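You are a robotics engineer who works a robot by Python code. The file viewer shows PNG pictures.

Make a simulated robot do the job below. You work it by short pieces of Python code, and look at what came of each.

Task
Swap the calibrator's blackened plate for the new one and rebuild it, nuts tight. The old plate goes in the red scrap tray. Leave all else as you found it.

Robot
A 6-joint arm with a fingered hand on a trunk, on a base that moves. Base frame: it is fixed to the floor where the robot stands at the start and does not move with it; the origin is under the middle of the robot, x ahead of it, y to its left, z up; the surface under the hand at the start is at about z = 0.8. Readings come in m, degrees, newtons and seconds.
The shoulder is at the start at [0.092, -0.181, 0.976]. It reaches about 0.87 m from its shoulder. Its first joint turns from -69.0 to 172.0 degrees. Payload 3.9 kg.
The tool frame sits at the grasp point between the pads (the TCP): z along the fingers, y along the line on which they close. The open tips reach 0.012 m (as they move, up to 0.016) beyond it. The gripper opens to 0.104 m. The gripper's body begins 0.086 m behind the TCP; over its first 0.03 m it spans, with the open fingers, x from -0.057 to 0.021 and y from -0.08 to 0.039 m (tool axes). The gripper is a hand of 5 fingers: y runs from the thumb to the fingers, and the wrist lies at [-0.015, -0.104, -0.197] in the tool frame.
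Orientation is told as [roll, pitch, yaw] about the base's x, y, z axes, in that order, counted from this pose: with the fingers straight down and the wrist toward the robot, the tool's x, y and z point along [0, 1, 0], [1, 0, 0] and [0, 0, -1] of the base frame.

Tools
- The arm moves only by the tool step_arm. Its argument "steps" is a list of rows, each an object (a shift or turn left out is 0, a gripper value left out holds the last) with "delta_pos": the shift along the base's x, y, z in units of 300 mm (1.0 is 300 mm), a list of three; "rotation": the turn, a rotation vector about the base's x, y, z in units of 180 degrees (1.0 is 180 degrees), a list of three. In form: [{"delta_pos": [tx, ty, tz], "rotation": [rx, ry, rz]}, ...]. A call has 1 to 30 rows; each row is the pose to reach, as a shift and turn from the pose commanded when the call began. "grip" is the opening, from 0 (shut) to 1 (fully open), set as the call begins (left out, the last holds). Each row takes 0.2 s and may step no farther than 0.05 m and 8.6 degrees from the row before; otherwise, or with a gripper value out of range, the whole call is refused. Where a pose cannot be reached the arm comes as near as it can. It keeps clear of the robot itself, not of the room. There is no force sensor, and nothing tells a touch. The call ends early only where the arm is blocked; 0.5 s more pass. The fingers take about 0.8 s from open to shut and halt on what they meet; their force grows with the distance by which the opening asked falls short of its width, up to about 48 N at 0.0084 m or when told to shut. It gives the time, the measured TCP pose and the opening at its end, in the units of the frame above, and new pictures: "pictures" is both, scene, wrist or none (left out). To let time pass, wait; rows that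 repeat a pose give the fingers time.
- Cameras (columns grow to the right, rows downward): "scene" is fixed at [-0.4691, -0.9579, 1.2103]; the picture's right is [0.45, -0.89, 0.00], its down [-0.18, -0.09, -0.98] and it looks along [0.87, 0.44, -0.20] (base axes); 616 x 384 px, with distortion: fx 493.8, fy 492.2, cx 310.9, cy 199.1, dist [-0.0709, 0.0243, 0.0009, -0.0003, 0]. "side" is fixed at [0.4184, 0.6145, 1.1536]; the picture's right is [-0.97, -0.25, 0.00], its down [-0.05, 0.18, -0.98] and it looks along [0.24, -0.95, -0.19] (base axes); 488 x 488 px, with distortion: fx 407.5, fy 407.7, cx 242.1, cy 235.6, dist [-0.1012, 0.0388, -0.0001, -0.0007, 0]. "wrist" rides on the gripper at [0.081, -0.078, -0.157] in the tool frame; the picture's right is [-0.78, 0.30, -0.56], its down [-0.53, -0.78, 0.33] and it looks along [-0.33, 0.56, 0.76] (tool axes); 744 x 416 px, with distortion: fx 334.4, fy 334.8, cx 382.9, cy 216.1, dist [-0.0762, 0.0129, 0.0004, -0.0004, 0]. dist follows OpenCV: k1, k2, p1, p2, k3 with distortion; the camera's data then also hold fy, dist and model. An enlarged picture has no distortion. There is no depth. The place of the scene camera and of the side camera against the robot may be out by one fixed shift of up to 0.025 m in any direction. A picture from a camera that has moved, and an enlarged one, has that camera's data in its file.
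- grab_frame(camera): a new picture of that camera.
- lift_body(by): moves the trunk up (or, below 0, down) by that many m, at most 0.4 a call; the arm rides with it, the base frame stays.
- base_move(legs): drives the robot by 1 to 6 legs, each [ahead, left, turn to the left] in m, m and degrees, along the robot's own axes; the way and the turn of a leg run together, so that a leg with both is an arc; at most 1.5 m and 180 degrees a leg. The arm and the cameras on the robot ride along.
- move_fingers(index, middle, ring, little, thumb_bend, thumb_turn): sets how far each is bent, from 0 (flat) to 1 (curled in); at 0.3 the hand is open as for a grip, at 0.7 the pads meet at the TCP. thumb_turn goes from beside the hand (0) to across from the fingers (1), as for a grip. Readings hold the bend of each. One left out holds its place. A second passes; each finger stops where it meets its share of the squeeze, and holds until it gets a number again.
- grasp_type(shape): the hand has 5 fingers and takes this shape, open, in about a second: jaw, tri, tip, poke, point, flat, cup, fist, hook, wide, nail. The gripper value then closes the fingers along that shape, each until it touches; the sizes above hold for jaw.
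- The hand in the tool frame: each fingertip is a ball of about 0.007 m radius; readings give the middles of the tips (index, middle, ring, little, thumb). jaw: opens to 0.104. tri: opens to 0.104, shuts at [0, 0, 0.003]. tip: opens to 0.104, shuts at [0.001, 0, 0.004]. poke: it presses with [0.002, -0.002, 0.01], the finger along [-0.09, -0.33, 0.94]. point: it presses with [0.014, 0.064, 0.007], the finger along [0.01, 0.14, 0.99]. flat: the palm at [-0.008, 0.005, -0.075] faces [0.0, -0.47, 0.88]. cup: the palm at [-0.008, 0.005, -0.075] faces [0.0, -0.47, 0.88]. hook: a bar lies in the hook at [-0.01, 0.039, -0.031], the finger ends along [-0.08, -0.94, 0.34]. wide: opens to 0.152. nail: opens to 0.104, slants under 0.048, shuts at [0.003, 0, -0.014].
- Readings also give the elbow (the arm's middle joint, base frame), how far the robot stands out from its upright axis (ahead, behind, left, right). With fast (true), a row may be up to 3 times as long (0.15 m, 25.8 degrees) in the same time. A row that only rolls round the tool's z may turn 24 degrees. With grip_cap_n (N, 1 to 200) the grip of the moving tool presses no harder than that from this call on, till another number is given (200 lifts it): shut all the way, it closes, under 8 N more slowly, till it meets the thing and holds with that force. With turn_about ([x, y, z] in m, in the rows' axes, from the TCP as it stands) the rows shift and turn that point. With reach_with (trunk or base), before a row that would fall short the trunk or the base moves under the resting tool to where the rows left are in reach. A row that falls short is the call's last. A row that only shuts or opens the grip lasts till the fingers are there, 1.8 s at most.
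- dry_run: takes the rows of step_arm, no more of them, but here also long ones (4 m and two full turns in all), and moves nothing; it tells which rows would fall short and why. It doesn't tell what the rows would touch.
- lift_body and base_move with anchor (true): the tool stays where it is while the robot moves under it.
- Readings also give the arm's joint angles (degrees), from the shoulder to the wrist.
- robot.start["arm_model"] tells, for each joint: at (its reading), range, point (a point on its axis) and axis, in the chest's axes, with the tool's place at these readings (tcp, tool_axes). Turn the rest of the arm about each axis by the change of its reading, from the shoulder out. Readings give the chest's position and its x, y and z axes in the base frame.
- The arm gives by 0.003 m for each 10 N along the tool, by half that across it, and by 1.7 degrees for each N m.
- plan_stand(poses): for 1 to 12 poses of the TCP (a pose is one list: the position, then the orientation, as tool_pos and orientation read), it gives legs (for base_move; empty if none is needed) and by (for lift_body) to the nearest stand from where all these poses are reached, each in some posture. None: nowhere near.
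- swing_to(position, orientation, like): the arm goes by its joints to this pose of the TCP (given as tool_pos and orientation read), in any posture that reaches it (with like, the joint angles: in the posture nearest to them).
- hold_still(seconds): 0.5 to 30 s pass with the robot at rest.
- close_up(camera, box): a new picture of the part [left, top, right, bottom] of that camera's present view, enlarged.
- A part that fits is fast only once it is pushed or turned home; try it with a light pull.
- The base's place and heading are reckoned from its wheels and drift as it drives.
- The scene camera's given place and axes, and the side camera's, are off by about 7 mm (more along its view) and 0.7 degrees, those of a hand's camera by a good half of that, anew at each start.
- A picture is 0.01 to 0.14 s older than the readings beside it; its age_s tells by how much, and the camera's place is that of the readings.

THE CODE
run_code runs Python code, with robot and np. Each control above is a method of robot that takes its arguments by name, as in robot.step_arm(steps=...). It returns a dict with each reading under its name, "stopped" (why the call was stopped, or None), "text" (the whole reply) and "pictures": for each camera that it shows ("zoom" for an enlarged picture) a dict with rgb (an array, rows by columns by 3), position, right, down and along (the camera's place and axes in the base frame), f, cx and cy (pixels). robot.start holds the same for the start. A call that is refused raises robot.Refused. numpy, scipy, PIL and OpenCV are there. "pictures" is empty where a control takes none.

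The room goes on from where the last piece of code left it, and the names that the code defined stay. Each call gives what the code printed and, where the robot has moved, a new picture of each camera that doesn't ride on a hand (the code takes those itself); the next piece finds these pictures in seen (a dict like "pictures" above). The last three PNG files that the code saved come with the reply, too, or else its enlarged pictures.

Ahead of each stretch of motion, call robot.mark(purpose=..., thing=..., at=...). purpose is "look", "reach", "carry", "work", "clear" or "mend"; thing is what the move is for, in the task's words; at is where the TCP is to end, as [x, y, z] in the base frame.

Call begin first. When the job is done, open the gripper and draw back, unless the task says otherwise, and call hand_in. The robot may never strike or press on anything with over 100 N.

Request:
begin()

```text
The code runs in /workdir/runs/start0.
time: 0.0
tool_pos: [0.2975, -0.4138, 1.0975]
orientation: [0.0, 0.0, 0.0]
gripper_width: 0.1036
shape: jaw
bend: [0.3, 0.3, 0.3, 0.3, 0.3, 0.97]
fingertips: [[0.0061, 0.0582, 0.0025], [-0.0121, 0.059, 0.0032], [-0.0274, 0.0592, 0.0001], [-0.0428, 0.0567, -0.0189], [0.0001, -0.0595, 0.0014]]
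joint angles: [82.9, 108.7, 0.0, 121.0, 119.6, -104.5, 30.1]
elbow: [0.0078, -0.494, 1.0473]
trunk travel left (down, up): [-0.105, 0.352]
robot x, y, heading: [0.0007, 0.0016, -0.2]
stands out: [0.372, 0.284, 0.284, 0.575]
chest position: [0.0549, -0.0034, 0.988]
chest axes: [[0.9484, 0.0012, -0.3172], [0.0, 1.0, 0.0039], [0.3172, -0.0037, 0.9484]]
at 0 s; pictures: scene, side
```

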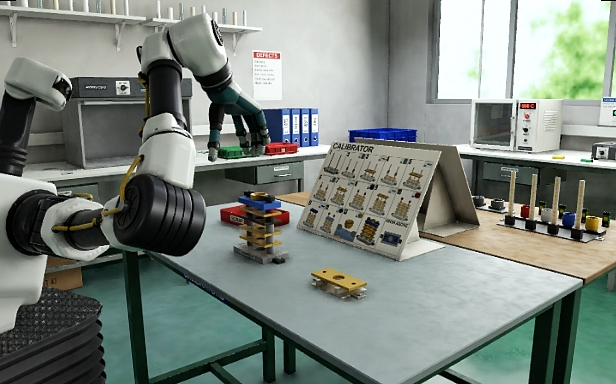

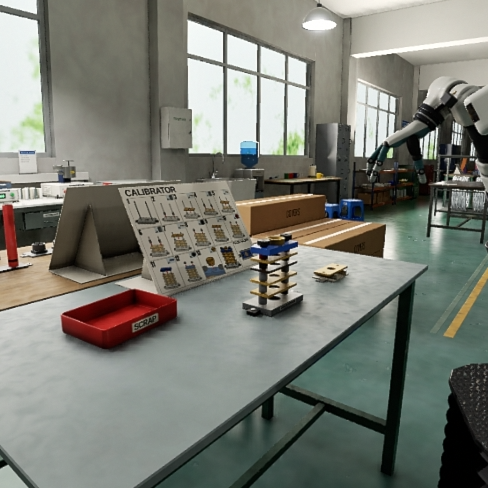

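```python
from PIL import Image
import cv2
print(robot.start.keys())
print(robot.start['arm_model'])
def save(p,name):
    Image.fromarray(p['rgb']).save(name)
def zoom(cam,box,name):
    r=robot.close_up(camera=cam,box=box)
    p=r['pictures']['zoom']; save(p,name); return p
z1=zoom('scene',[215,180,315,280],'z1.png')
z2=zoom('scene',[290,135,450,265],'z2.png')
z3=zoom('side',[230,225,320,325],'z3.png')
print({k:(v if k!='rgb' else v.shape) for k,v in z1.items()})
```

```text
dict_keys(['stopped', 'text', 'time', 'tool_pos', 'orientation', 'gripper_width', 'shape', 'bend', 'fingertips', 'joint angles', 'elbow', 'trunk travel left (down, up)', 'robot x, y, heading', 'stands out', 'chest position', 'chest axes', 'pictures', 'arm_model'])
{'at': [82.93, 108.7, 0.0, 121.05, 119.63, -104.51, 30.1], 'range': [[-66.0, 170.0], [-23.0, 147.0], [0.0, 0.0], [2.0, 144.0], [-164.0, 164.0], [-115.0, 115.0], [-172.0, 172.0]], 'point': [[0.0384, -0.1078, 0.0011], [0.0383, -0.1775, 0.0014], [0.0066, -0.2715, 0.0056], [-0.0638, -0.4907, 0.0451], [-0.044, -0.4673, 0.1418], [0.0288, -0.4193, 0.3385], [0.0742, -0.4197, 0.3074]], 'axis': [[-0.0012, -1.0, 0.0037], [-0.1218, -0.0035, -0.9926], [0.0, 0.0, 0.0], [-0.9398, 0.3221, 0.1142], [0.269, 0.4913, 0.8284], [0.2814, -0.8627, 0.4202], [0.8243, -0.0069, -0.5661]], 'slides': [False, False, False, False, False, False, False], 'tcp': [0.1906, -0.406, 0.1845], 'tool_axes': [[0.0029, 1.0, -0.0079], [0.9482, -0.0002, 0.3177], [0.3176, -0.0084, -0.9482]]}
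{'position': array([-0.4691, -0.9579,  1.2103]), 'right': array([ 0.4521, -0.892 ,  0.    ]), 'down': array([-0.1753, -0.0888, -0.9805]), 'along': array([ 0.8746,  0.4433, -0.1965]), 'f': 1888.4, 'cx': 484.1, 'cy': 73.4, 'age_s': 0.041, 'rgb': (385, 616, 3)}
at 0 s; pictures: z1.png, z2.png, z3.png
```

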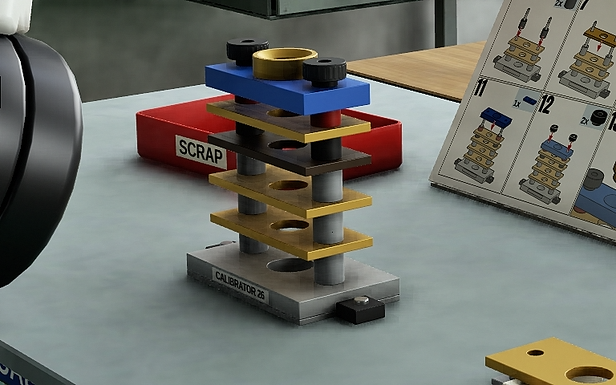

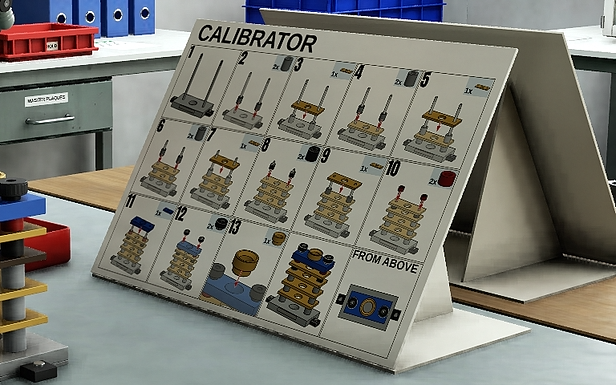

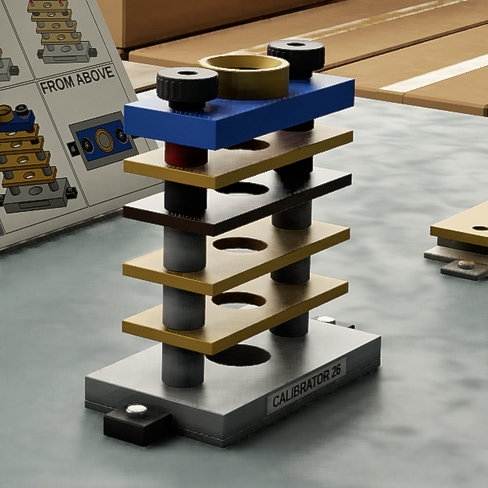

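```python
z=zoom('scene',[310,145,385,200],'z1.png')
z=zoom('scene',[365,150,440,205],'z2.png')
z=zoom('scene',[300,195,420,260],'z3.png')
```

```text
at 0 s; pictures: z1.png, z2.png, z3.png
```

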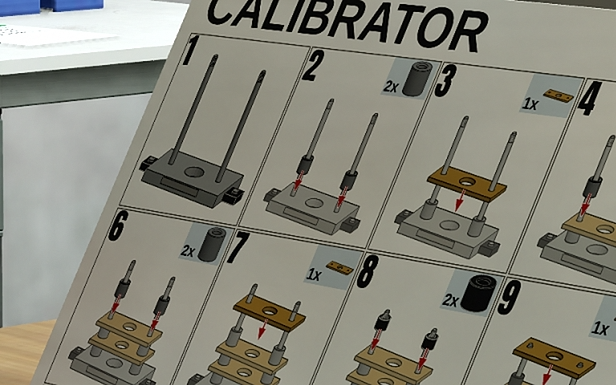

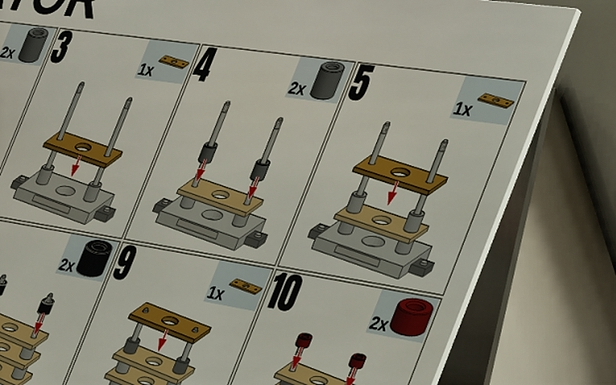

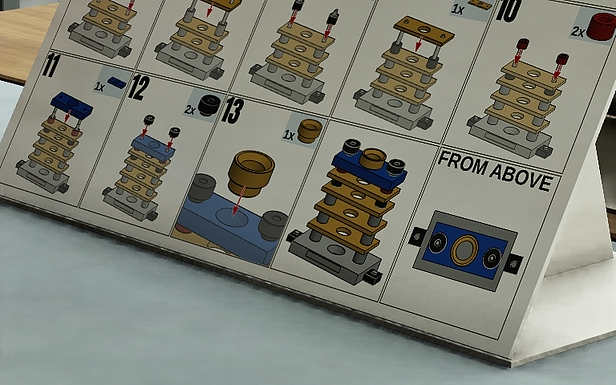

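```python
z=zoom('side',[120,180,200,260],'z1.png')
z=zoom('side',[175,180,255,260],'z2.png')
z=zoom('side',[150,225,250,300],'z3.png')
```

```text
at 0 s; pictures: z1.png, z2.png, z3.png
```

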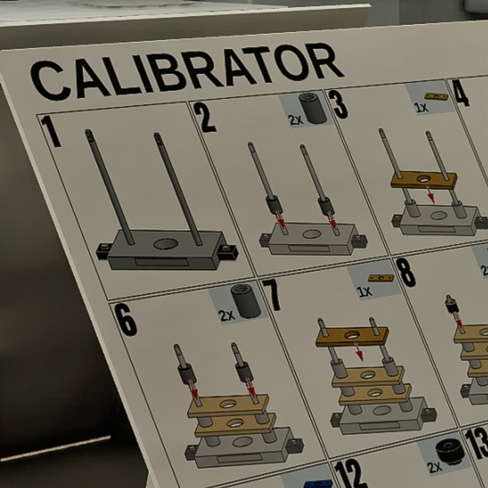

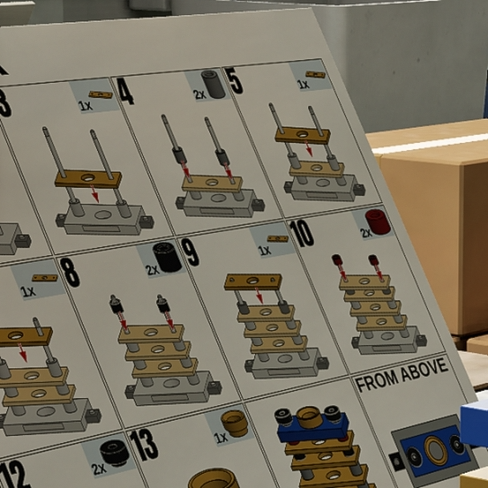

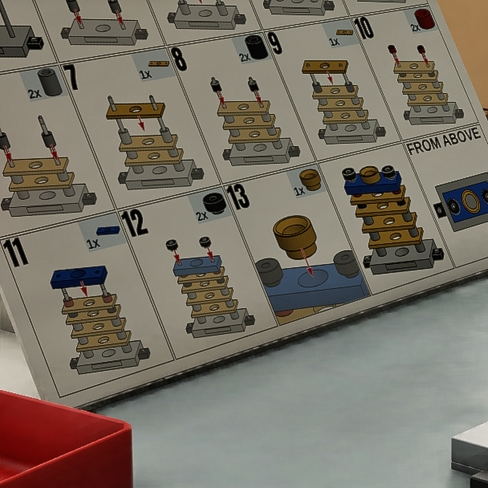

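```python
a1=zoom('scene',[232,185,292,235],'z1.png')
a2=zoom('side',[243,230,305,292],'z2.png')
a3=zoom('scene',[300,258,380,308],'z3.png')
```

```text
at 0 s; pictures: z1.png, z2.png, z3.png
```

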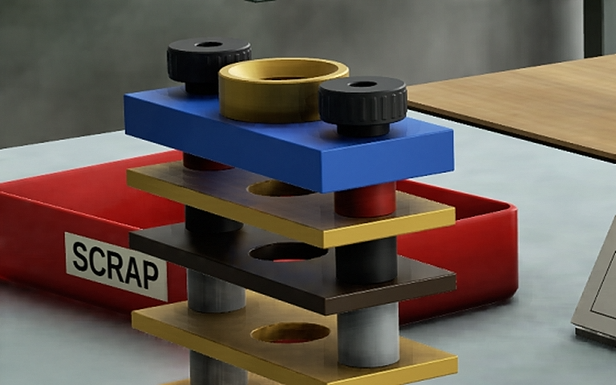

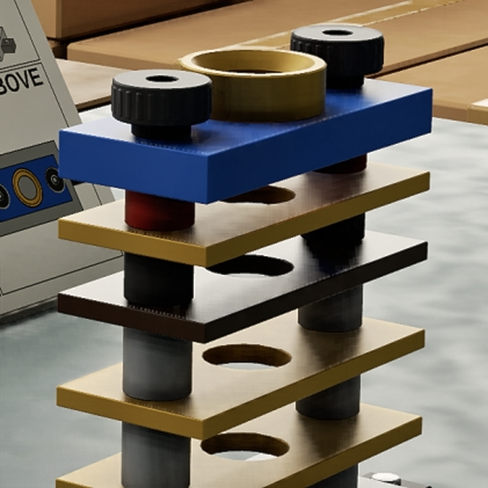

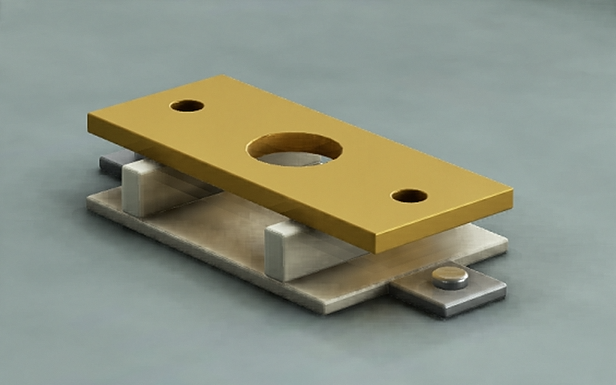

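```python
a4=zoom('side',[300,245,360,305],'z1.png')
a5=zoom('side',[55,255,185,385],'z2.png')
w=robot.grab_frame(camera='wrist')['pictures']['wrist']; save(w,'z3.png')
print({k:(v if k!='rgb' else v.shape) for k,v in w.items()})
```

```text
{'position': array([ 0.2181, -0.3333,  1.2544]), 'right': array([ 0.295 , -0.7759,  0.5576]), 'down': array([-0.7776, -0.5341, -0.3319]), 'along': array([ 0.5553, -0.3357, -0.7609]), 'f': 334.4, 'cx': 382.9, 'cy': 216.1, 'fy': 334.8, 'dist': array([-0.0762,  0.0129,  0.0004, -0.0004,  0.    ]), 'model': 'radial', 'age_s': 0.034, 'rgb': (416, 744, 3)}
at 0 s; pictures: z1.png, z2.png, z3.png
```

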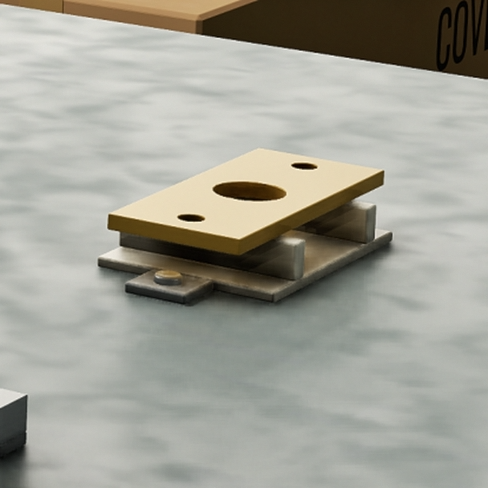

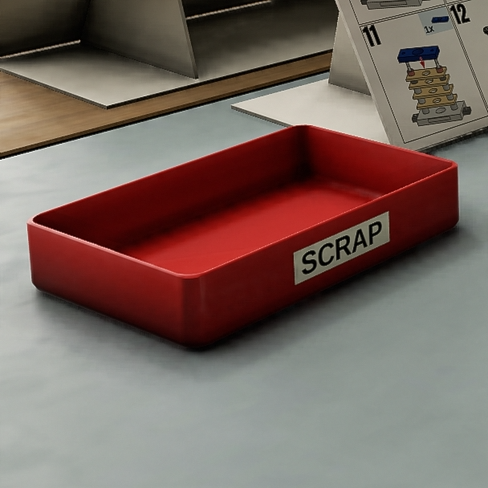

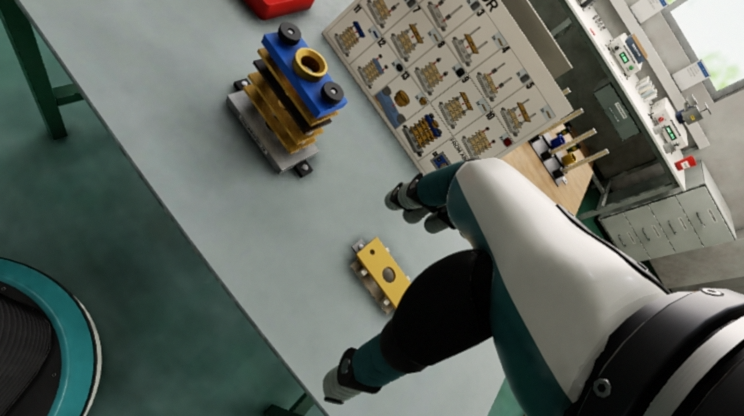

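```python
w1=zoom('wrist',[200,10,400,190],'z1.png')
w2=zoom('wrist',[330,225,440,325],'z2.png')
w3=zoom('wrist',[250,15,360,125],'z3.png')
for q in (w1,w2,w3): print({k:(v if k!='rgb' else v.shape) for k,v in q.items()})
```

```text
{'position': array([ 0.2181, -0.3333,  1.2544]), 'right': array([ 0.295 , -0.7759,  0.5576]), 'down': array([-0.7776, -0.5341, -0.3319]), 'along': array([ 0.5553, -0.3357, -0.7609]), 'f': 730.9, 'cx': 562.8, 'cy': 473.9, 'age_s': 0.034, 'rgb': (417, 744, 3)}
{'position': array([ 0.2181, -0.3333,  1.2544]), 'right': array([ 0.295 , -0.7759,  0.5576]), 'down': array([-0.7776, -0.5341, -0.3319]), 'along': array([ 0.5553, -0.3357, -0.7609]), 'f': 1380.8, 'cx': 363.1, 'cy': -36.7, 'age_s': 0.034, 'rgb': (417, 744, 3)}
{'position': array([ 0.2181, -0.3333,  1.2544]), 'right': array([ 0.295 , -0.7759,  0.5576]), 'down': array([-0.7776, -0.5341, -0.3319]), 'along': array([ 0.5553, -0.3357, -0.7609]), 'f': 1185.9, 'cx': 657.7, 'cy': 741.4, 'age_s': 0.034, 'rgb': (417, 744, 3)}
at 0 s; pictures: z1.png, z2.png, z3.png
```

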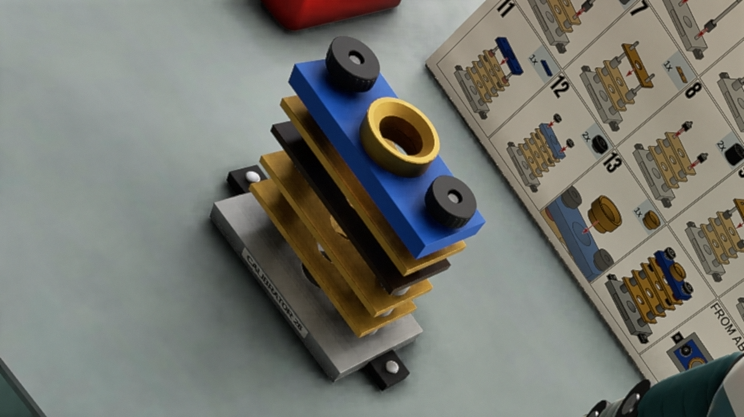

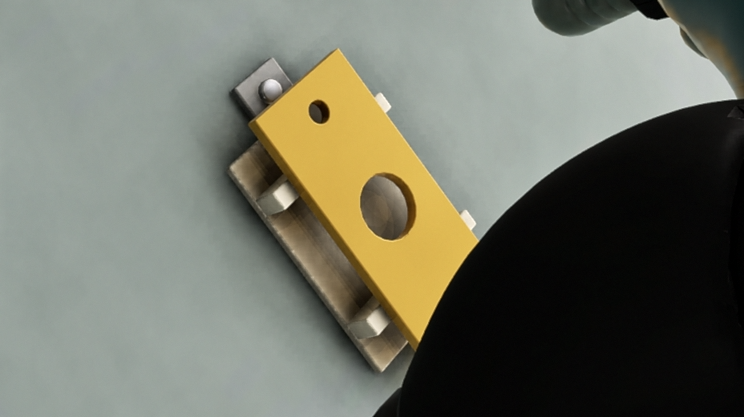

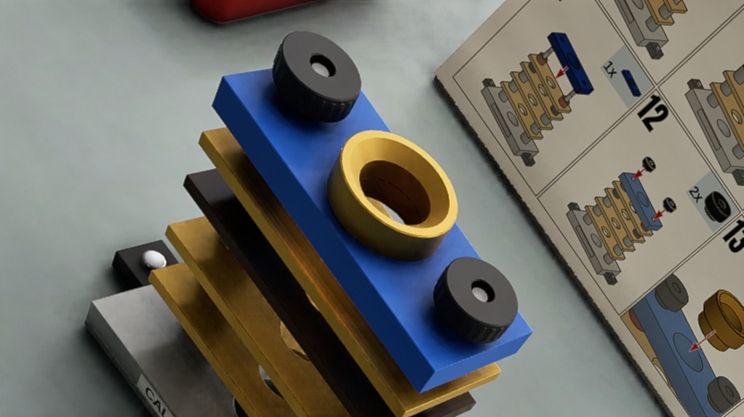

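```python
def ray(p,u,v):
    x=(u-p['cx'])/p['f']; y=(v-p['cy'])/p.get('fy',p['f'])
    if 'dist' in p:
        K=np.eye(3); xy=cv2.undistortPoints(np.array([[[x,y]]],float),K,np.array(p['dist']))[0,0]; x,y=xy
    d=np.array(p['along'])+x*np.array(p['right'])+y*np.array(p['down'])
    return np.array(p['position']),d/np.linalg.norm(d)
def tri(obs):
    A=np.zeros((3,3));b=np.zeros(3);R=[]
    for p,u,v in obs:
        o,d=ray(p,u,v);M=np.eye(3)-np.outer(d,d);A+=M;b+=M@o;R.append((o,M))
    X=np.linalg.solve(A,b)
    return X,[round(float(np.linalg.norm(M@(X-o))),4) for o,M in R]
def onz(p,u,v,z):
    o,d=ray(p,u,v);return o+d*(z-o[2])/d[2]
def proj(p,X):
    X=np.atleast_2d(X)-np.array(p['position'])
    c=np.stack([X@p['right'],X@p['down'],X@p['along']],1)
    x=c[:,0]/c[:,2];y=c[:,1]/c[:,2]
    if 'dist' in p:
        k1,k2,p1,p2,k3=p['dist'];r2=x*x+y*y;s=1+k1*r2+k2*r2*r2+k3*r2**3
        x,y=x*s+2*p1*x*y+p2*(r2+2*x*x),y*s+p1*(r2+2*y*y)+2*p2*x*y
    return np.stack([p['cx']+p['f']*x,p['cy']+p.get('fy',p['f'])*y],1)
np.set_printoptions(precision=4,suppress=True,linewidth=160)
pts={'nutL':[(a1,208,44),(a2,162,78),(w3,322,66)],
'nutR':[(a1,363,83),(a2,338,33),(w3,482,291)],
'cup':[(a1,284,69),(a2,253,60),(w3,398,184)],
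'b-+':[(a1,125,94),(a2,208,154),(w3,224,76)],
'b--':[(a1,322,151),(a2,432,88),(w3,434,371)],
'np_hL':[(a3,187,106),(a4,193,217),(w2,319,112)],
'np_c':[(a3,294,149),(a4,249,190),(w2,388,206)],
'np-+':[(a3,88,113),(a4,241,237),(w2,249,123)],
'np++':[(a3,222,74),(a4,107,213),(w2,338,48)]}
for k,o in pts.items():
    print(k,tri(o),'ss',tri(o[:2]),'sw',tri([o[0],o[2]]),'dw',tri(o[1:]))
```

```text
nutL (array([ 0.5821, -0.2521,  0.9735]), [0.0095, 0.0063, 0.0103]) ss (array([ 0.5868, -0.2409,  0.977 ]), [0.0021, 0.0021]) sw (array([ 0.5538, -0.2641,  0.9864]), [0.0002, 0.0002]) dw (array([ 0.5865, -0.2584,  0.9672]), [0.0052, 0.0052])
nutR (array([ 0.5442, -0.3348,  0.974 ]), [0.0084, 0.0063, 0.0091]) ss (array([ 0.5498, -0.3252,  0.9766]), [0.0028, 0.0028]) sw (array([ 0.5237, -0.341 ,  0.9843]), [0.0015, 0.0015]) dw (array([ 0.5481, -0.3408,  0.9673]), [0.0047, 0.0047])
cup (array([ 0.563 , -0.2934,  0.9718]), [0.0087, 0.0064, 0.0099]) ss (array([ 0.5684, -0.2832,  0.9749]), [0.0022, 0.0022]) sw (array([ 0.5389, -0.3021,  0.9831]), [0.0011, 0.0011]) dw (array([ 0.5669, -0.2992,  0.9654]), [0.0055, 0.0055])
b-+ (array([ 0.565 , -0.2299,  0.9577]), [0.0093, 0.006, 0.0098]) ss (array([ 0.5695, -0.2183,  0.961 ]), [0.0018, 0.0018]) sw (array([ 0.5385, -0.2424,  0.9709]), [0.0012, 0.0012]) dw (array([ 0.569 , -0.2361,  0.9516]), [0.0047, 0.0047])
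b-- (array([ 0.5157, -0.3368,  0.9581]), [0.0077, 0.0062, 0.0084]) ss (array([ 0.5214, -0.3273,  0.9602]), [0.0023, 0.0023]) sw (array([ 0.498 , -0.3423,  0.9679]), [0.0008, 0.0008]) dw (array([ 0.5192, -0.3426,  0.9516]), [0.0045, 0.0045])
np_hL (array([ 0.4613, -0.5204,  0.8361]), [0.005, 0.0051, 0.0059]) ss (array([ 0.4663, -0.5157,  0.8365]), [0.0025, 0.0025]) sw (array([ 0.4533, -0.5212,  0.8427]), [0.0019, 0.0019]) dw (array([ 0.463 , -0.5268,  0.8293]), [0.0032, 0.0032])
np_c (array([ 0.4434, -0.5613,  0.836 ]), [0.0048, 0.005, 0.0059]) ss (array([ 0.4484, -0.5573,  0.8363]), [0.0025, 0.0025]) sw (array([ 0.4362, -0.5617,  0.8419]), [0.0024, 0.0024]) dw (array([ 0.4447, -0.5677,  0.8293]), [0.0034, 0.0034])
np-+ (array([ 0.4432, -0.497 ,  0.836 ]), [0.0049, 0.0052, 0.0065]) ss (array([ 0.4487, -0.4926,  0.8367]), [0.0021, 0.0021]) sw (array([ 0.4352, -0.498 ,  0.8423]), [0.0026, 0.0026]) dw (array([ 0.4444, -0.5021,  0.8297]), [0.0042, 0.0042])
np++ (array([ 0.4906, -0.5184,  0.8359]), [0.0054, 0.0056, 0.0068]) ss (array([ 0.4961, -0.5131,  0.8365]), [0.0024, 0.0024]) sw (array([ 0.4809, -0.5193,  0.8432]), [0.0021, 0.0021]) dw (array([ 0.4928, -0.5253,  0.8285]), [0.0038, 0.0038])
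at 0 s; pictures: none, as the robot has not moved
```

```python
from scipy.spatial.transform import Rotation as Rot
from scipy.optimize import least_squares
AM=robot.start['arm_model']
R0=np.array([[0,1,0],[1,0,0],[0,0,-1.]]).T
def Rori(o): return Rot.from_euler('xyz',o,degrees=True).as_matrix()@R0
def ori_of(R): return Rot.from_matrix(R@R0.T).as_euler('xyz',degrees=True)
def orth(M):
    u,s,vt=np.linalg.svd(M);return u@vt
JJ=[0,1,3,4,5,6]
def fk_chest(q):
    R=np.eye(3);t=np.zeros(3);pts=[]
    for j in JJ:
        a=np.array(AM['axis'][j]);a=a/np.linalg.norm(a);p=np.array(AM['point'][j])
        pts.append(R@p+t)
        Rj=Rot.from_rotvec(a*np.radians(q[j]-AM['at'][j])).as_matrix()
        t=t+R@(p-Rj@p);R=R@Rj
    return R@np.array(AM['tcp'])+t,R@orth(np.array(AM['tool_axes']).T),pts
def chest(r): return np.array(r['chest position']),orth(np.array(r['chest axes']).T)
def fk(q,ch):
    p,R,pts=fk_chest(q);return ch[1]@p+ch[0],ch[1]@R,[ch[1]@x+ch[0] for x in pts]
ch0=chest(robot.start)
print(fk(AM['at'],ch0))
def ik(p,R,q0,ch):
    def res(x):
        q=np.zeros(7);q[JJ]=x
        pp,RR,_=fk(q,ch)
        return np.r_[pp-p,0.2*Rot.from_matrix(RR@R.T).as_rotvec()]
    lo=[AM['range'][j][0] for j in JJ];hi=[AM['range'][j][1] for j in JJ]
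    s=least_squares(res,np.clip(np.array(q0)[JJ],np.array(lo)+1e-3,np.array(hi)-1e-3),bounds=(lo,hi),xtol=1e-8,ftol=1e-8)
    q=np.zeros(7);q[JJ]=s.x
    return q,np.linalg.norm(s.fun)
for P in ([0.548,-0.335,0.97],[0.585,-0.252,0.97]):
    print(P)
    q0,e=ik(np.array(P),Rori([0,0,0]),AM['at'],ch0)
    for sgn in (1,-1):
        q=q0
        for y in range(0,200,20):
            q,e=ik(np.array(P),Rori([0,0,sgn*y]),q,ch0)
            print(sgn*y,q.round(0),round(e,4),fk(q,ch0)[2][2].round(2))
            if e>0.01:break
r=robot.dry_run(steps=[{'delta_pos':[0.25/0.3,0.08/0.3,-0.12/0.3],'rotation':[0,0,y/180]} for y in range(0,181,15)])
print(r['text'])
r=robot.dry_run(steps=[{'delta_pos':[0.25/0.3,0.08/0.3,-0.12/0.3],'rotation':[0,0,-y/180]} for y in range(0,181,15)])
print(r['text'])
```

```text
(array([ 0.2942, -0.4098,  1.1009]), array([[ 0.0002,  1.    ,  0.0005],
       [ 1.    , -0.0002, -0.0045],
       [-0.0045,  0.0005, -1.    ]]), [array([ 0.0917, -0.1112,  0.9764]), array([ 0.0917, -0.1809,  0.9765]), array([ 0.0087, -0.4943,  1.0491]), array([ 0.0581, -0.4713,  1.1346]), array([ 0.1896, -0.4239,  1.2983]), array([ 0.2228, -0.4241,  1.2544])])
[0.548, -0.335, 0.97]
0 [ 16. 147.   0. 117. 123. -29.  31.] 0.0052 [ 0.13 -0.36  1.25]
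20 [ 13. 147.   0. 106. 158. -34. -19.] 0.0076 [ 0.15 -0.36  1.25]
40 [ 14. 144.   0. 104. 164. -39. -42.] 0.0286 [ 0.14 -0.38  1.24]
0 [ 16. 147.   0. 117. 123. -29.  31.] 0.0052 [ 0.13 -0.36  1.25]
-20 [ 16. 147.   0. 123. 100. -35.  69.] 0.011 [ 0.13 -0.36  1.25]
[0.585, -0.252, 0.97]
0 [ 12. 147.   0. 127.  77. -17.  77.] 0.0421 [ 0.15 -0.36  1.25]
0 [ 12. 147.   0. 127.  77. -17.  77.] 0.0421 [ 0.15 -0.36  1.25]
would fall short: row 1, 2, 3, 4, 5, 6, 7, 8, 9, 10, 11, 12, 13 (row 1: joint 2 at its end (1 is at the shoulder); short by 0.025 m and 0.0 degrees; no clear posture reaches the last pose from here; it does with the base 0.2 m ahead and 0.0 to the left; it does with the tool turned by [21.0, -21.0, 0.0] degrees about the base axes; with reach_with the robot looks for a place from which the rows are in reach)
fingertips at the last pose, as now bent (base frame): [[0.488, -0.339, 0.978], [0.487, -0.322, 0.977], [0.487, -0.305, 0.981], [0.489, -0.29, 1.0], [0.605, -0.333, 0.979]]
would fall short: row 1, 2, 3, 4, 5, 6, 7, 8, 9, 10, 11, 12, 13 (row 1: joint 2 at its end (1 is at the shoulder); short by 0.025 m and 0.0 degrees; no clear posture reaches the last pose from here; it does with the base 0.2 m ahead and 0.0 to the left; it does with the tool turned by [21.0, -21.0, 0.0] degrees about the base axes; with reach_with the robot looks for a place from which the rows are in reach)
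fingertips at the last pose, as now bent (base frame): [[0.488, -0.339, 0.978], [0.487, -0.322, 0.977], [0.487, -0.305, 0.981], [0.489, -0.29, 1.0], [0.605, -0.333, 0.979]]
at 0 s; pictures: scene, side
```

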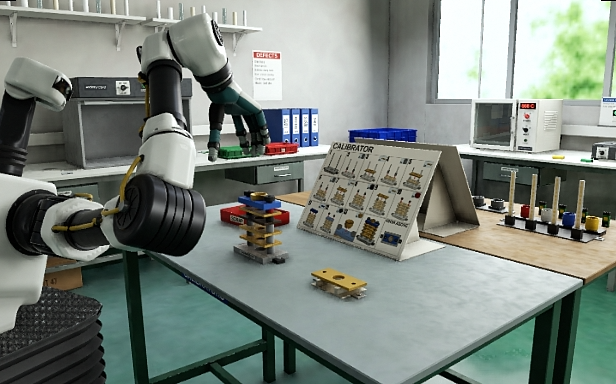

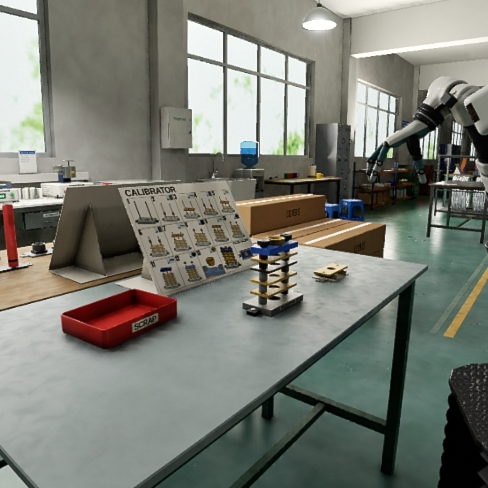

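```python
S0=robot.start['pictures']['scene'];D0=robot.start['pictures']['side']
print({k:(v if k!='rgb' else v.shape) for k,v in S0.items()})
print('table corner',tri([(S0,583,281),(D0,428,266)]))
for uv in [(583,281),(388,383),(135,240),(200,280),(330,360),(298,228),(400,261),(445,246)]:
    print('scene',uv,onz(S0,*uv,0.808))
for uv in [(428,266),(140,483),(0,450),(20,483),(0,313),(160,296),(115,283)]:
    print('side',uv,onz(D0,*uv,0.808))
for uv in [(33,287),(196,350),(458,225)]:
    print('tray bottom',onz(a5,*uv,0.808))
for uv in [(27,220),(192,278),(458,163),(300,124)]:
    print('tray top',onz(a5,*uv,0.84))
for uv in [(30,0),(150,190),(325,410)]:
    print('wrist edge',onz(w,*uv,0.8))
print('manual top',tri([(S0,332,143),(D0,118,189)]),tri([(S0,441,152),(D0,227,181)]))
for o in ([0,0,-24],[0,0,-90],[0,0,60],[0,0,120]):
  try:
    r=robot.plan_stand(poses=[[0.548,-0.335,0.97]+o,[0.585,-0.252,0.97]+o,[0.445,-0.56,0.83,0,0,-24],[0.75,0.0,0.85,0,0,-24]])
    print(r['text'])
  except Exception as e: print(e)
```

```text
{'position': array([-0.4691, -0.9579,  1.2103]), 'right': array([ 0.4521, -0.892 ,  0.    ]), 'down': array([-0.1753, -0.0888, -0.9805]), 'along': array([ 0.8746,  0.4433, -0.1965]), 'f': 493.8, 'cx': 310.9, 'cy': 199.1, 'fy': 492.2, 'dist': array([-0.0709,  0.0243,  0.0009, -0.0003,  0.    ]), 'model': 'radial', 'age_s': 0.041, 'rgb': (384, 616, 3)}
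table corner (array([ 0.1395, -0.9647,  0.881 ]), [0.1274, 0.1274])
scene (583, 281) [ 0.7496 -1.0402  0.808 ]
scene (388, 383) [ 0.1556 -0.7669  0.808 ]
scene (135, 240) [0.5381 0.1344 0.808 ]
scene (200, 280) [ 0.3656 -0.2508  0.808 ]
scene (330, 360) [ 0.1776 -0.664   0.808 ]
scene (298, 228) [ 0.8807 -0.2273  0.808 ]
scene (400, 261) [ 0.7049 -0.6179  0.808 ]
scene (445, 246) [ 0.8904 -0.6931  0.808 ]
side (428, 266) [ 0.1387 -0.7553  0.808 ]
side (140, 483) [0.6161 0.2855 0.808 ]
side (0, 450) [0.8047 0.2872 0.808 ]
side (20, 483) [0.7423 0.3227 0.808 ]
side (0, 313) [ 1.1641 -0.0741  0.808 ]
side (160, 296) [ 0.8598 -0.2825  0.808 ]
side (115, 283) [ 1.0293 -0.3487  0.808 ]
tray bottom [ 0.9561 -0.0276  0.808 ]
tray bottom [0.8271 0.0158 0.808 ]
tray bottom [ 0.7643 -0.1672  0.808 ]
tray top [ 0.9685 -0.0425  0.84  ]
tray top [0.8353 0.0029 0.84  ]
tray top [ 0.7718 -0.1873  0.84  ]
tray top [ 0.9048 -0.2319  0.84  ]
wrist edge [0.5149 0.0353 0.8   ]
wrist edge [ 0.3801 -0.2261  0.8   ]
wrist edge [ 0.2354 -0.5548  0.8   ]
manual top (array([ 0.9743, -0.302 ,  1.0757]), [0.001, 0.001]) (array([ 0.7997, -0.6874,  1.0783]), [0.004, 0.004])
legs: [[0.15, 0.075, 0.0]]
by: 0.3
legs: [[0.15, 0.075, 0.0]]
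by: 0.3
legs: [[0.15, 0.075, 0.0]]
by: 0.3
legs: None
by: None
at 0 s; pictures: scene, side
```

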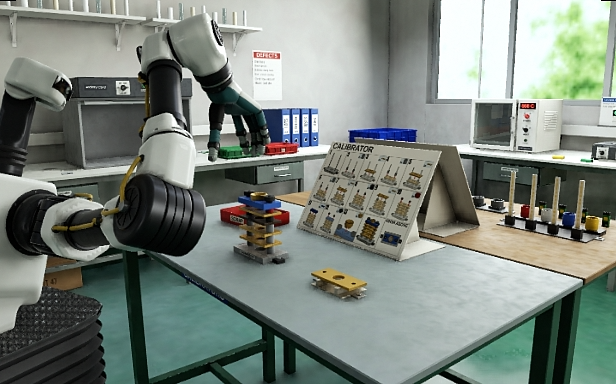

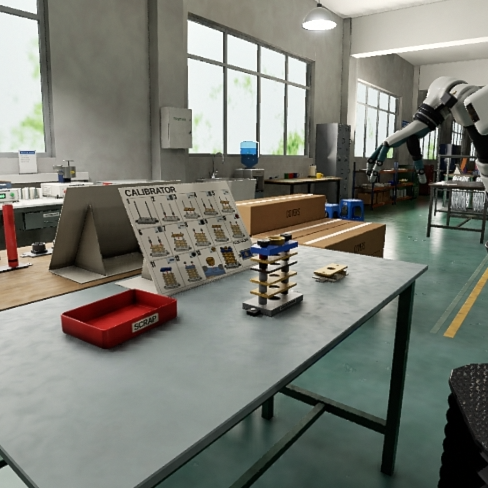

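```python
AX=[np.array(AM['axis'][j])/np.linalg.norm(AM['axis'][j]) for j in JJ];PT=[np.array(AM['point'][j]) for j in JJ]
AT=np.array(AM['at'])[JJ];LO=np.array([AM['range'][j][0] for j in JJ]);HI=np.array([AM['range'][j][1] for j in JJ])
TC=np.array(AM['tcp']);TA=orth(np.array(AM['tool_axes']).T)
def sk(a): return np.array([[0,-a[2],a[1]],[a[2],0,-a[0]],[-a[1],a[0],0]])
KK=[sk(a) for a in AX];K2=[k@k for k in KK];I3=np.eye(3)
def fkj(q):
    R=I3;t=np.zeros(3);ps=[];axs=[]
    for i in range(6):
        ps.append(R@PT[i]+t);axs.append(R@AX[i])
        th=np.radians(q[i]-AT[i]);Rj=I3+np.sin(th)*KK[i]+(1-np.cos(th))*K2[i]
        t=t+R@(PT[i]-Rj@PT[i]);R=R@Rj
    p=R@TC+t;ps=np.array(ps);axs=np.array(axs)
    return p,R@TA,np.vstack([np.cross(axs,p-ps).T,0.2*axs.T]),ps
def ikf(p,R,q0,ch,it=25):
    pc=ch[1].T@(np.array(p)-ch[0]);Rc=ch[1].T@R;q=np.array(q0,float)
    for _ in range(it):
        pp,RR,J,ps=fkj(q)
        e=np.r_[pc-pp,0.2*cv2.Rodrigues(Rc@RR.T)[0].ravel()]
        if np.linalg.norm(e)<1e-4:break
        d=np.degrees(np.linalg.solve(J.T@J+1e-5*np.eye(6),J.T@e));m=np.abs(d).max()
        if m>25:d*=25/m
        q=np.clip(q+d,LO,HI)
    return q,np.linalg.norm(e),np.linalg.svd(J)[1][-1]
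def mkch(x,y,hd,lift,pitch):
    Rz=Rot.from_euler('z',hd,degrees=True).as_matrix()
    return Rz@np.array([0.0549*pitch/18.5,0,0.988+lift])+[x,y,0],Rz@Rot.from_euler('y',pitch,degrees=True).as_matrix()
def yawrange(P,ch,y0=-24,verbose=False):
    q0,e,s=ikf(P,Rori([0,0,y0]),[40,110,110,120,-70,30],ch,60)
    if e>1e-3:return None
    out=[]
    for sg in(-1,1):
        q=q0;y=y0
        while abs(y-y0)<220:
            q2,e,s=ikf(P,Rori([0,0,y+sg*10]),q,ch)
            if e>1e-3 or np.abs(q2-q).max()>35 or (np.minimum(q2-LO,HI-q2)<3).any():break
            y+=sg*10;q=q2
            if verbose:print(y,q.round(0),round(s,3))
        out.append(y)
    return out
nR=np.array([0.548,-0.335,0.965]);nL=np.array([0.585,-0.252,0.965])
import time;t0=time.time()
for pitch in (0,18.5):
  for lift in (0.1,0.2,0.3,0.35):
    for (x,y,hd) in [(0,0,0),(0.12,0,0),(0.15,0.075,0),(0.2,0.18,0),(0.12,-0.05,-24),(0.2,0.15,-24),(0.12,0,20)]:
        ch=mkch(x,y,hd,lift,pitch)
        o=[]
        for P in ([0.87,-0.115,0.83],[0.445,-0.56,0.83],[0.56,-0.29,1.04],[0.5,-0.43,0.81]):
            q,e,s=ikf(P,Rori([0,0,-24]),[40,110,110,120,-70,30],ch,60);o.append(round(e,3))
        print(pitch,lift,(x,y,hd),yawrange(nR,ch),yawrange(nL,ch),np.array(o))
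print(time.time()-t0)
```

```text
0 0.1 (0, 0, 0) None None [0.495 0.092 0.102 0.   ]
0 0.1 (0.12, 0, 0) [-24, -14] None [0.377 0.32  0.009 0.125]
0 0.1 (0.15, 0.075, 0) None [-44, 6] [0.284 0.38  0.    0.292]
0 0.1 (0.2, 0.18, 0) None None [0.134 0.476 0.101 0.375]
0 0.1 (0.12, -0.05, -24) None None [0.771 0.    0.242 0.033]
0 0.1 (0.2, 0.15, -24) [-34, -14] None [0.481 0.    0.08  0.   ]
0 0.1 (0.12, 0, 20) None None [0.14  0.497 0.103 0.273]
0 0.2 (0, 0, 0) [-24, 16] None [0.478 0.    0.045 0.   ]
0 0.2 (0.12, 0, 0) [-24, -14] [-24, 36] [0.368 0.116 0.    0.04 ]
0 0.2 (0.15, 0.075, 0) None [-54, -4] [0.275 0.404 0.032 0.286]
0 0.2 (0.2, 0.18, 0) None None [0.139 0.52  0.158 0.297]
0 0.2 (0.12, -0.05, -24) None None [0.78  0.    0.127 0.066]
0 0.2 (0.2, 0.15, -24) [-44, -4] None [0.417 0.    0.    0.   ]
0 0.2 (0.12, 0, 20) None None [0.14  0.472 0.115 0.278]
0 0.3 (0, 0, 0) [-94, 76] None [0.541 0.    0.027 0.158]
0 0.3 (0.12, 0, 0) [-54, 36] [-84, 86] [0.412 0.278 0.    0.   ]
0 0.3 (0.15, 0.075, 0) None [-74, 86] [0.339 0.091 0.011 0.   ]
0 0.3 (0.2, 0.18, 0) None None [0.248 0.451 0.164 0.278]
0 0.3 (0.12, -0.05, -24) None None [0.639 0.    0.212 0.   ]
0 0.3 (0.2, 0.15, -24) [-44, -24] None [0.027 0.    0.    0.192]
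0 0.3 (0.12, 0, 20) None None [0.247 0.415 0.136 0.183]
0 0.35 (0, 0, 0) [-114, 86] None [0.597 0.    0.031 0.   ]
0 0.35 (0.12, 0, 0) [-94, 96] None [0.45 0.   0.   0.  ]
0 0.35 (0.15, 0.075, 0) [-74, -24] [-94, 96] [0.386 0.    0.    0.   ]
0 0.35 (0.2, 0.18, 0) None None [0.311 0.431 0.257 0.   ]
0 0.35 (0.12, -0.05, -24) None None [0.486 0.209 0.182 0.253]
0 0.35 (0.2, 0.15, -24) [-124, 66] None [0.06 0.   0.   0.  ]
0 0.35 (0.12, 0, 20) None [-64, -24] [0.    0.457 0.123 0.   ]
18.5 0.1 (0, 0, 0) [-34, 16] None [0.433 0.215 0.07  0.011]
18.5 0.1 (0.12, 0, 0) None None [0.379 0.324 0.016 0.165]
18.5 0.1 (0.15, 0.075, 0) None None [0.396 0.399 0.03  0.286]
18.5 0.1 (0.2, 0.18, 0) None None [0.074 0.508 0.13  0.383]
18.5 0.1 (0.12, -0.05, -24) None None [0.828 0.    0.218 0.   ]
18.5 0.1 (0.2, 0.15, -24) [-54, -4] None [0.465 0.069 0.037 0.052]
18.5 0.1 (0.12, 0, 20) None None [0.071 0.447 0.112 0.296]
18.5 0.2 (0, 0, 0) [-44, 26] None [0.502 0.209 0.006 0.   ]
18.5 0.2 (0.12, 0, 0) None None [0.366 0.378 0.069 0.16 ]
18.5 0.2 (0.15, 0.075, 0) None None [0.242 0.445 0.063 0.361]
18.5 0.2 (0.2, 0.18, 0) None None [0.087 0.543 0.164 0.426]
18.5 0.2 (0.12, -0.05, -24) None None [0.776 0.    0.299 0.026]
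18.5 0.2 (0.2, 0.15, -24) [-64, 6] [-24, 16] [0.473 0.    0.    0.   ]
18.5 0.2 (0.12, 0, 20) None None [0.08  0.455 0.138 0.289]
18.5 0.3 (0, 0, 0) [-34, 16] None [0.528 0.    0.    0.   ]
18.5 0.3 (0.12, 0, 0) [-54, -24] [-84, 86] [0.395 0.416 0.051 0.   ]
18.5 0.3 (0.15, 0.075, 0) None [-24, -14] [0.287 0.299 0.086 0.372]
18.5 0.3 (0.2, 0.18, 0) None None [0.129 0.257 0.192 0.353]
18.5 0.3 (0.12, -0.05, -24) None None [0.761 0.    0.127 0.   ]
18.5 0.3 (0.2, 0.15, -24) [-104, 56] [-24, -4] [0.496 0.    0.    0.096]
18.5 0.3 (0.12, 0, 20) None None [0.118 0.404 0.18  0.341]
18.5 0.35 (0, 0, 0) [-34, 6] [-94, 86] [0.532 0.176 0.    0.049]
18.5 0.35 (0.12, 0, 0) [-84, -4] [-94, 96] [0.406 0.038 0.01  0.   ]
18.5 0.35 (0.15, 0.075, 0) None [-54, 6] [0.299 0.051 0.086 0.   ]
18.5 0.35 (0.2, 0.18, 0) None None [0.15  0.    0.265 0.016]
18.5 0.35 (0.12, -0.05, -24) None None [0.767 0.    0.149 0.   ]
18.5 0.35 (0.2, 0.15, -24) [-114, 66] None [0.488 0.    0.    0.12 ]
18.5 0.35 (0.12, 0, 20) None None [0.    0.422 0.148 0.046]
6.899500370025635
at 0 s; pictures: none, as the robot has not moved
```

```python
def fkb(Q):
    n=len(Q);R=np.tile(I3,(n,1,1));t=np.zeros((n,3));ps=[];axs=[]
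    for i in range(6):
        ps.append(R@PT[i]+t);axs.append(R@AX[i])
        th=np.radians(Q[:,i]-AT[i])[:,None,None];Rj=I3+np.sin(th)*KK[i]+(1-np.cos(th))*K2[i]
        t=t+np.einsum('nij,nj->ni',R,PT[i]-Rj@PT[i]);R=R@Rj
    p=R@TC+t;ps=np.stack(ps,1);axs=np.stack(axs,1)
    J=np.concatenate([np.cross(axs,p[:,None]-ps),0.2*axs],2).transpose(0,2,1)
    return p,R@TA,J,ps
def ikb(pc,Rc,Q,it=40,lim=True):
    Q=Q.copy()
    for _ in range(it):
        p,R,J,ps=fkb(Q)
        e=np.concatenate([pc-p,0.2*Rot.from_matrix(Rc@R.transpose(0,2,1)).as_rotvec()],1)
        Jt=J.transpose(0,2,1)
        d=np.degrees(np.linalg.solve(Jt@J+2e-5*np.eye(6),(Jt@e[:,:,None]))[:,:,0])
        m=np.abs(d).max(1,keepdims=True);d*=np.minimum(1,25/(m+1e-9))
        Q=Q+d
        if lim:Q=np.clip(Q,LO,HI)
    return Q,np.linalg.norm(e,axis=1),np.linalg.svd(J,compute_uv=False)[:,-1]
rng=np.random.default_rng(0)
def allsol(P,R,ch,n=80):
    Q=rng.uniform(LO,HI,(n,6));pc=ch[1].T@(np.array(P)-ch[0]);Rc=ch[1].T@R
    Q,e,s=ikb(pc,Rc,Q,lim=False);Q=(Q+180)%360-180
    out=[]
    for q,ee,ss in zip(Q,e,s):
        if ee<5e-4 and (q>LO).all() and (q<HI).all() and not any(np.abs(q-o[0]).max()<3 for o in out): out.append((q,ss))
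    return out
def yr(P,q0,ch,y0=-24,verbose=False):
    out=[]
    for sg in(-1,1):
        q=q0;y=y0
        while abs(y-y0)<220:
            q2,e,s=ikf(P,Rori([0,0,y+sg*10]),q,ch)
            if e>1e-3 or np.abs(q2-q).max()>35 or (np.minimum(q2-LO,HI-q2)<3).any():break
            y+=sg*10;q=q2
            if verbose:print(y,q.round(0),round(s,3))
        out.append(y)
    return out
for pitch,lift in ((18.5,0.3),(0,0.3)):
  for st in [(0,0,0),(0.15,0.075,0),(0.2,0.15,-24)]:
    ch=mkch(*st,lift,pitch);print('==',pitch,lift,st)
    for nm,P in (('R',nR),('L',nL),('tray',[0.85,-0.11,0.83]),('new',[0.445,-0.56,0.83]),('tab',[0.5,-0.43,0.81])):
        for q,s in allsol(P,Rori([0,0,-24]),ch):
            print(nm,q.round(0),round(s,3),yr(P,q,ch))
```

```text
== 18.5 0.3 (0, 0, 0)
R [  33.   46.  109. -151.   87. -145.] 0.072 [-34, -4]
R [ 32.  18. 116.   3. -96.  26.] 0.069 [-84, 76]
R [-31. 132. 120.  23. -39. 132.] 0.073 [-34, 16]
L [ 40.  -3. 108. -17. -95.  18.] 0.089 [-84, 76]
new [ -8.  64.  95.  33. -36.  49.] 0.041 [-144, 76]
new [  -5.   73.   77. -113.   27. -161.] 0.034 [-84, -24]
tab [-59. 126.  94. -17. -30. 165.] 0.047 [-54, -24]
tab [ 12.  33. 101.  13. -61.  35.] 0.089 [-134, 106]
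tab [  13.   52.   91. -146.   52. -148.] 0.071 [-34, -14]
== 18.5 0.3 (0.15, 0.075, 0)
L [  9.  33. 140.  10. -96.  44.] 0.028 [-64, -14]
L [   8.   79.  129. -139.   73. -112.] 0.031 [-54, -14]
L [ -23.  144.  131. -150.   42.  -40.] 0.028 [-24, -14]
L [-22.  95. 141.  17. -65. 104.] 0.033 [-24, -14]
tray [ 51.  -9.  61. -27. -62.  33.] 0.087 [-74, 66]
== 18.5 0.3 (0.2, 0.15, -24)
R [  25.   54.  113. -133.   74. -161.] 0.062 [-54, -24]
R [ 24.  27. 127.  23. -92.  16.] 0.052 [-104, 56]
R [-28. 120. 124.  11. -31. 111.] 0.053 [-64, 16]
L [  30.   32.  121. -151.   91. -164.] 0.071 [-34, -24]
L [-33. 145. 127.   2. -36. 144.] 0.084 [-24, -4]
L [  30.   -5.  126.   -4. -101.   -3.] 0.063 [-54, 56]
tray [  54.  -15.   59.  163.   59. -171.] 0.085 [-44, -24]
new [-58. 125.  83. 108.  20.  19.] 0.027 [-44, -14]
new [ 22.  56.  57. -97.  44. 139.] 0.059 [-34, 16]
new [ 18.  53.  81.  59. -48.  -9.] 0.06 [-164, 26]
new [ -62.  129.   58. -121.  -25. -104.] 0.044 [-44, -24]
tab [ 13.  37. 101.  32. -56.   8.] 0.084 [-154, 86]
tab [ -59.  131.   82.  -66.  -20. -162.] 0.024 [-24, 6]
tab [-58. 144. 100. 153.  31. -11.] 0.061 [-24, 16]
== 0 0.3 (0, 0, 0)
R [ 22.  13. 103.  -1. -90.  23.] 0.09 [-94, 76]
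R [  22.   36.   98. -158.   86. -154.] 0.088 [-24, -14]
R [-56. 143. 108.  23. -29. 141.] 0.061 [-24, -4]
L [ 28.  -3.  95. -17. -88.  20.] 0.103 [-104, 86]
new [ -5.  49.  85.  34. -48.  27.] 0.069 [-144, 46]
tab [  5.  26.  88.  10. -60.  27.] 0.096 [-144, 76]
tab [   6.   43.   79. -150.   53. -159.] 0.074 [-34, -24]
== 0 0.3 (0.15, 0.075, 0)
L [   2.   57.  120. -146.   83. -133.] 0.056 [-34, 6]
L [  2.  21. 128.   4. -96.  31.] 0.052 [-74, 86]
L [-48. 119. 130.  17. -51. 126.] 0.063 [-54, 36]
tray [ 46.  -8.  33. -29. -49.  41.] 0.049 [-44, 26]
tab [-36.  59. 103.  16. -36.  62.] 0.043 [-124, 106]
tab [ -34.   77.   91. -138.   26. -128.] 0.027 [-74, -14]
== 0 0.3 (0.2, 0.15, -24)
R [-53. 135. 110.  -1. -20. 136.] 0.042 [-44, -24]
R [ 15.  19. 114.  18. -91.   8.] 0.073 [-114, 56]
R [  16.   42.  102. -140.   78. -172.] 0.081 [-44, -24]
L [  18.   25.  110. -156.   89. -172.] 0.085 [-24, -24]
L [ 17.  -4. 114.  -3. -95.  -1.] 0.08 [-114, 46]
new [  21.   47.   41. -107.   48.  132.] 0.054 [-34, -4]
new [ 18.  43.  66.  52. -54. -20.] 0.061 [-144, 6]
tab [   8.   42.   71. -128.   48.  163.] 0.064 [-24, 46]
tab [  7.  29.  88.  30. -58.  -1.] 0.088 [-164, 56]
at 0 s; pictures: none, as the robot has not moved
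```

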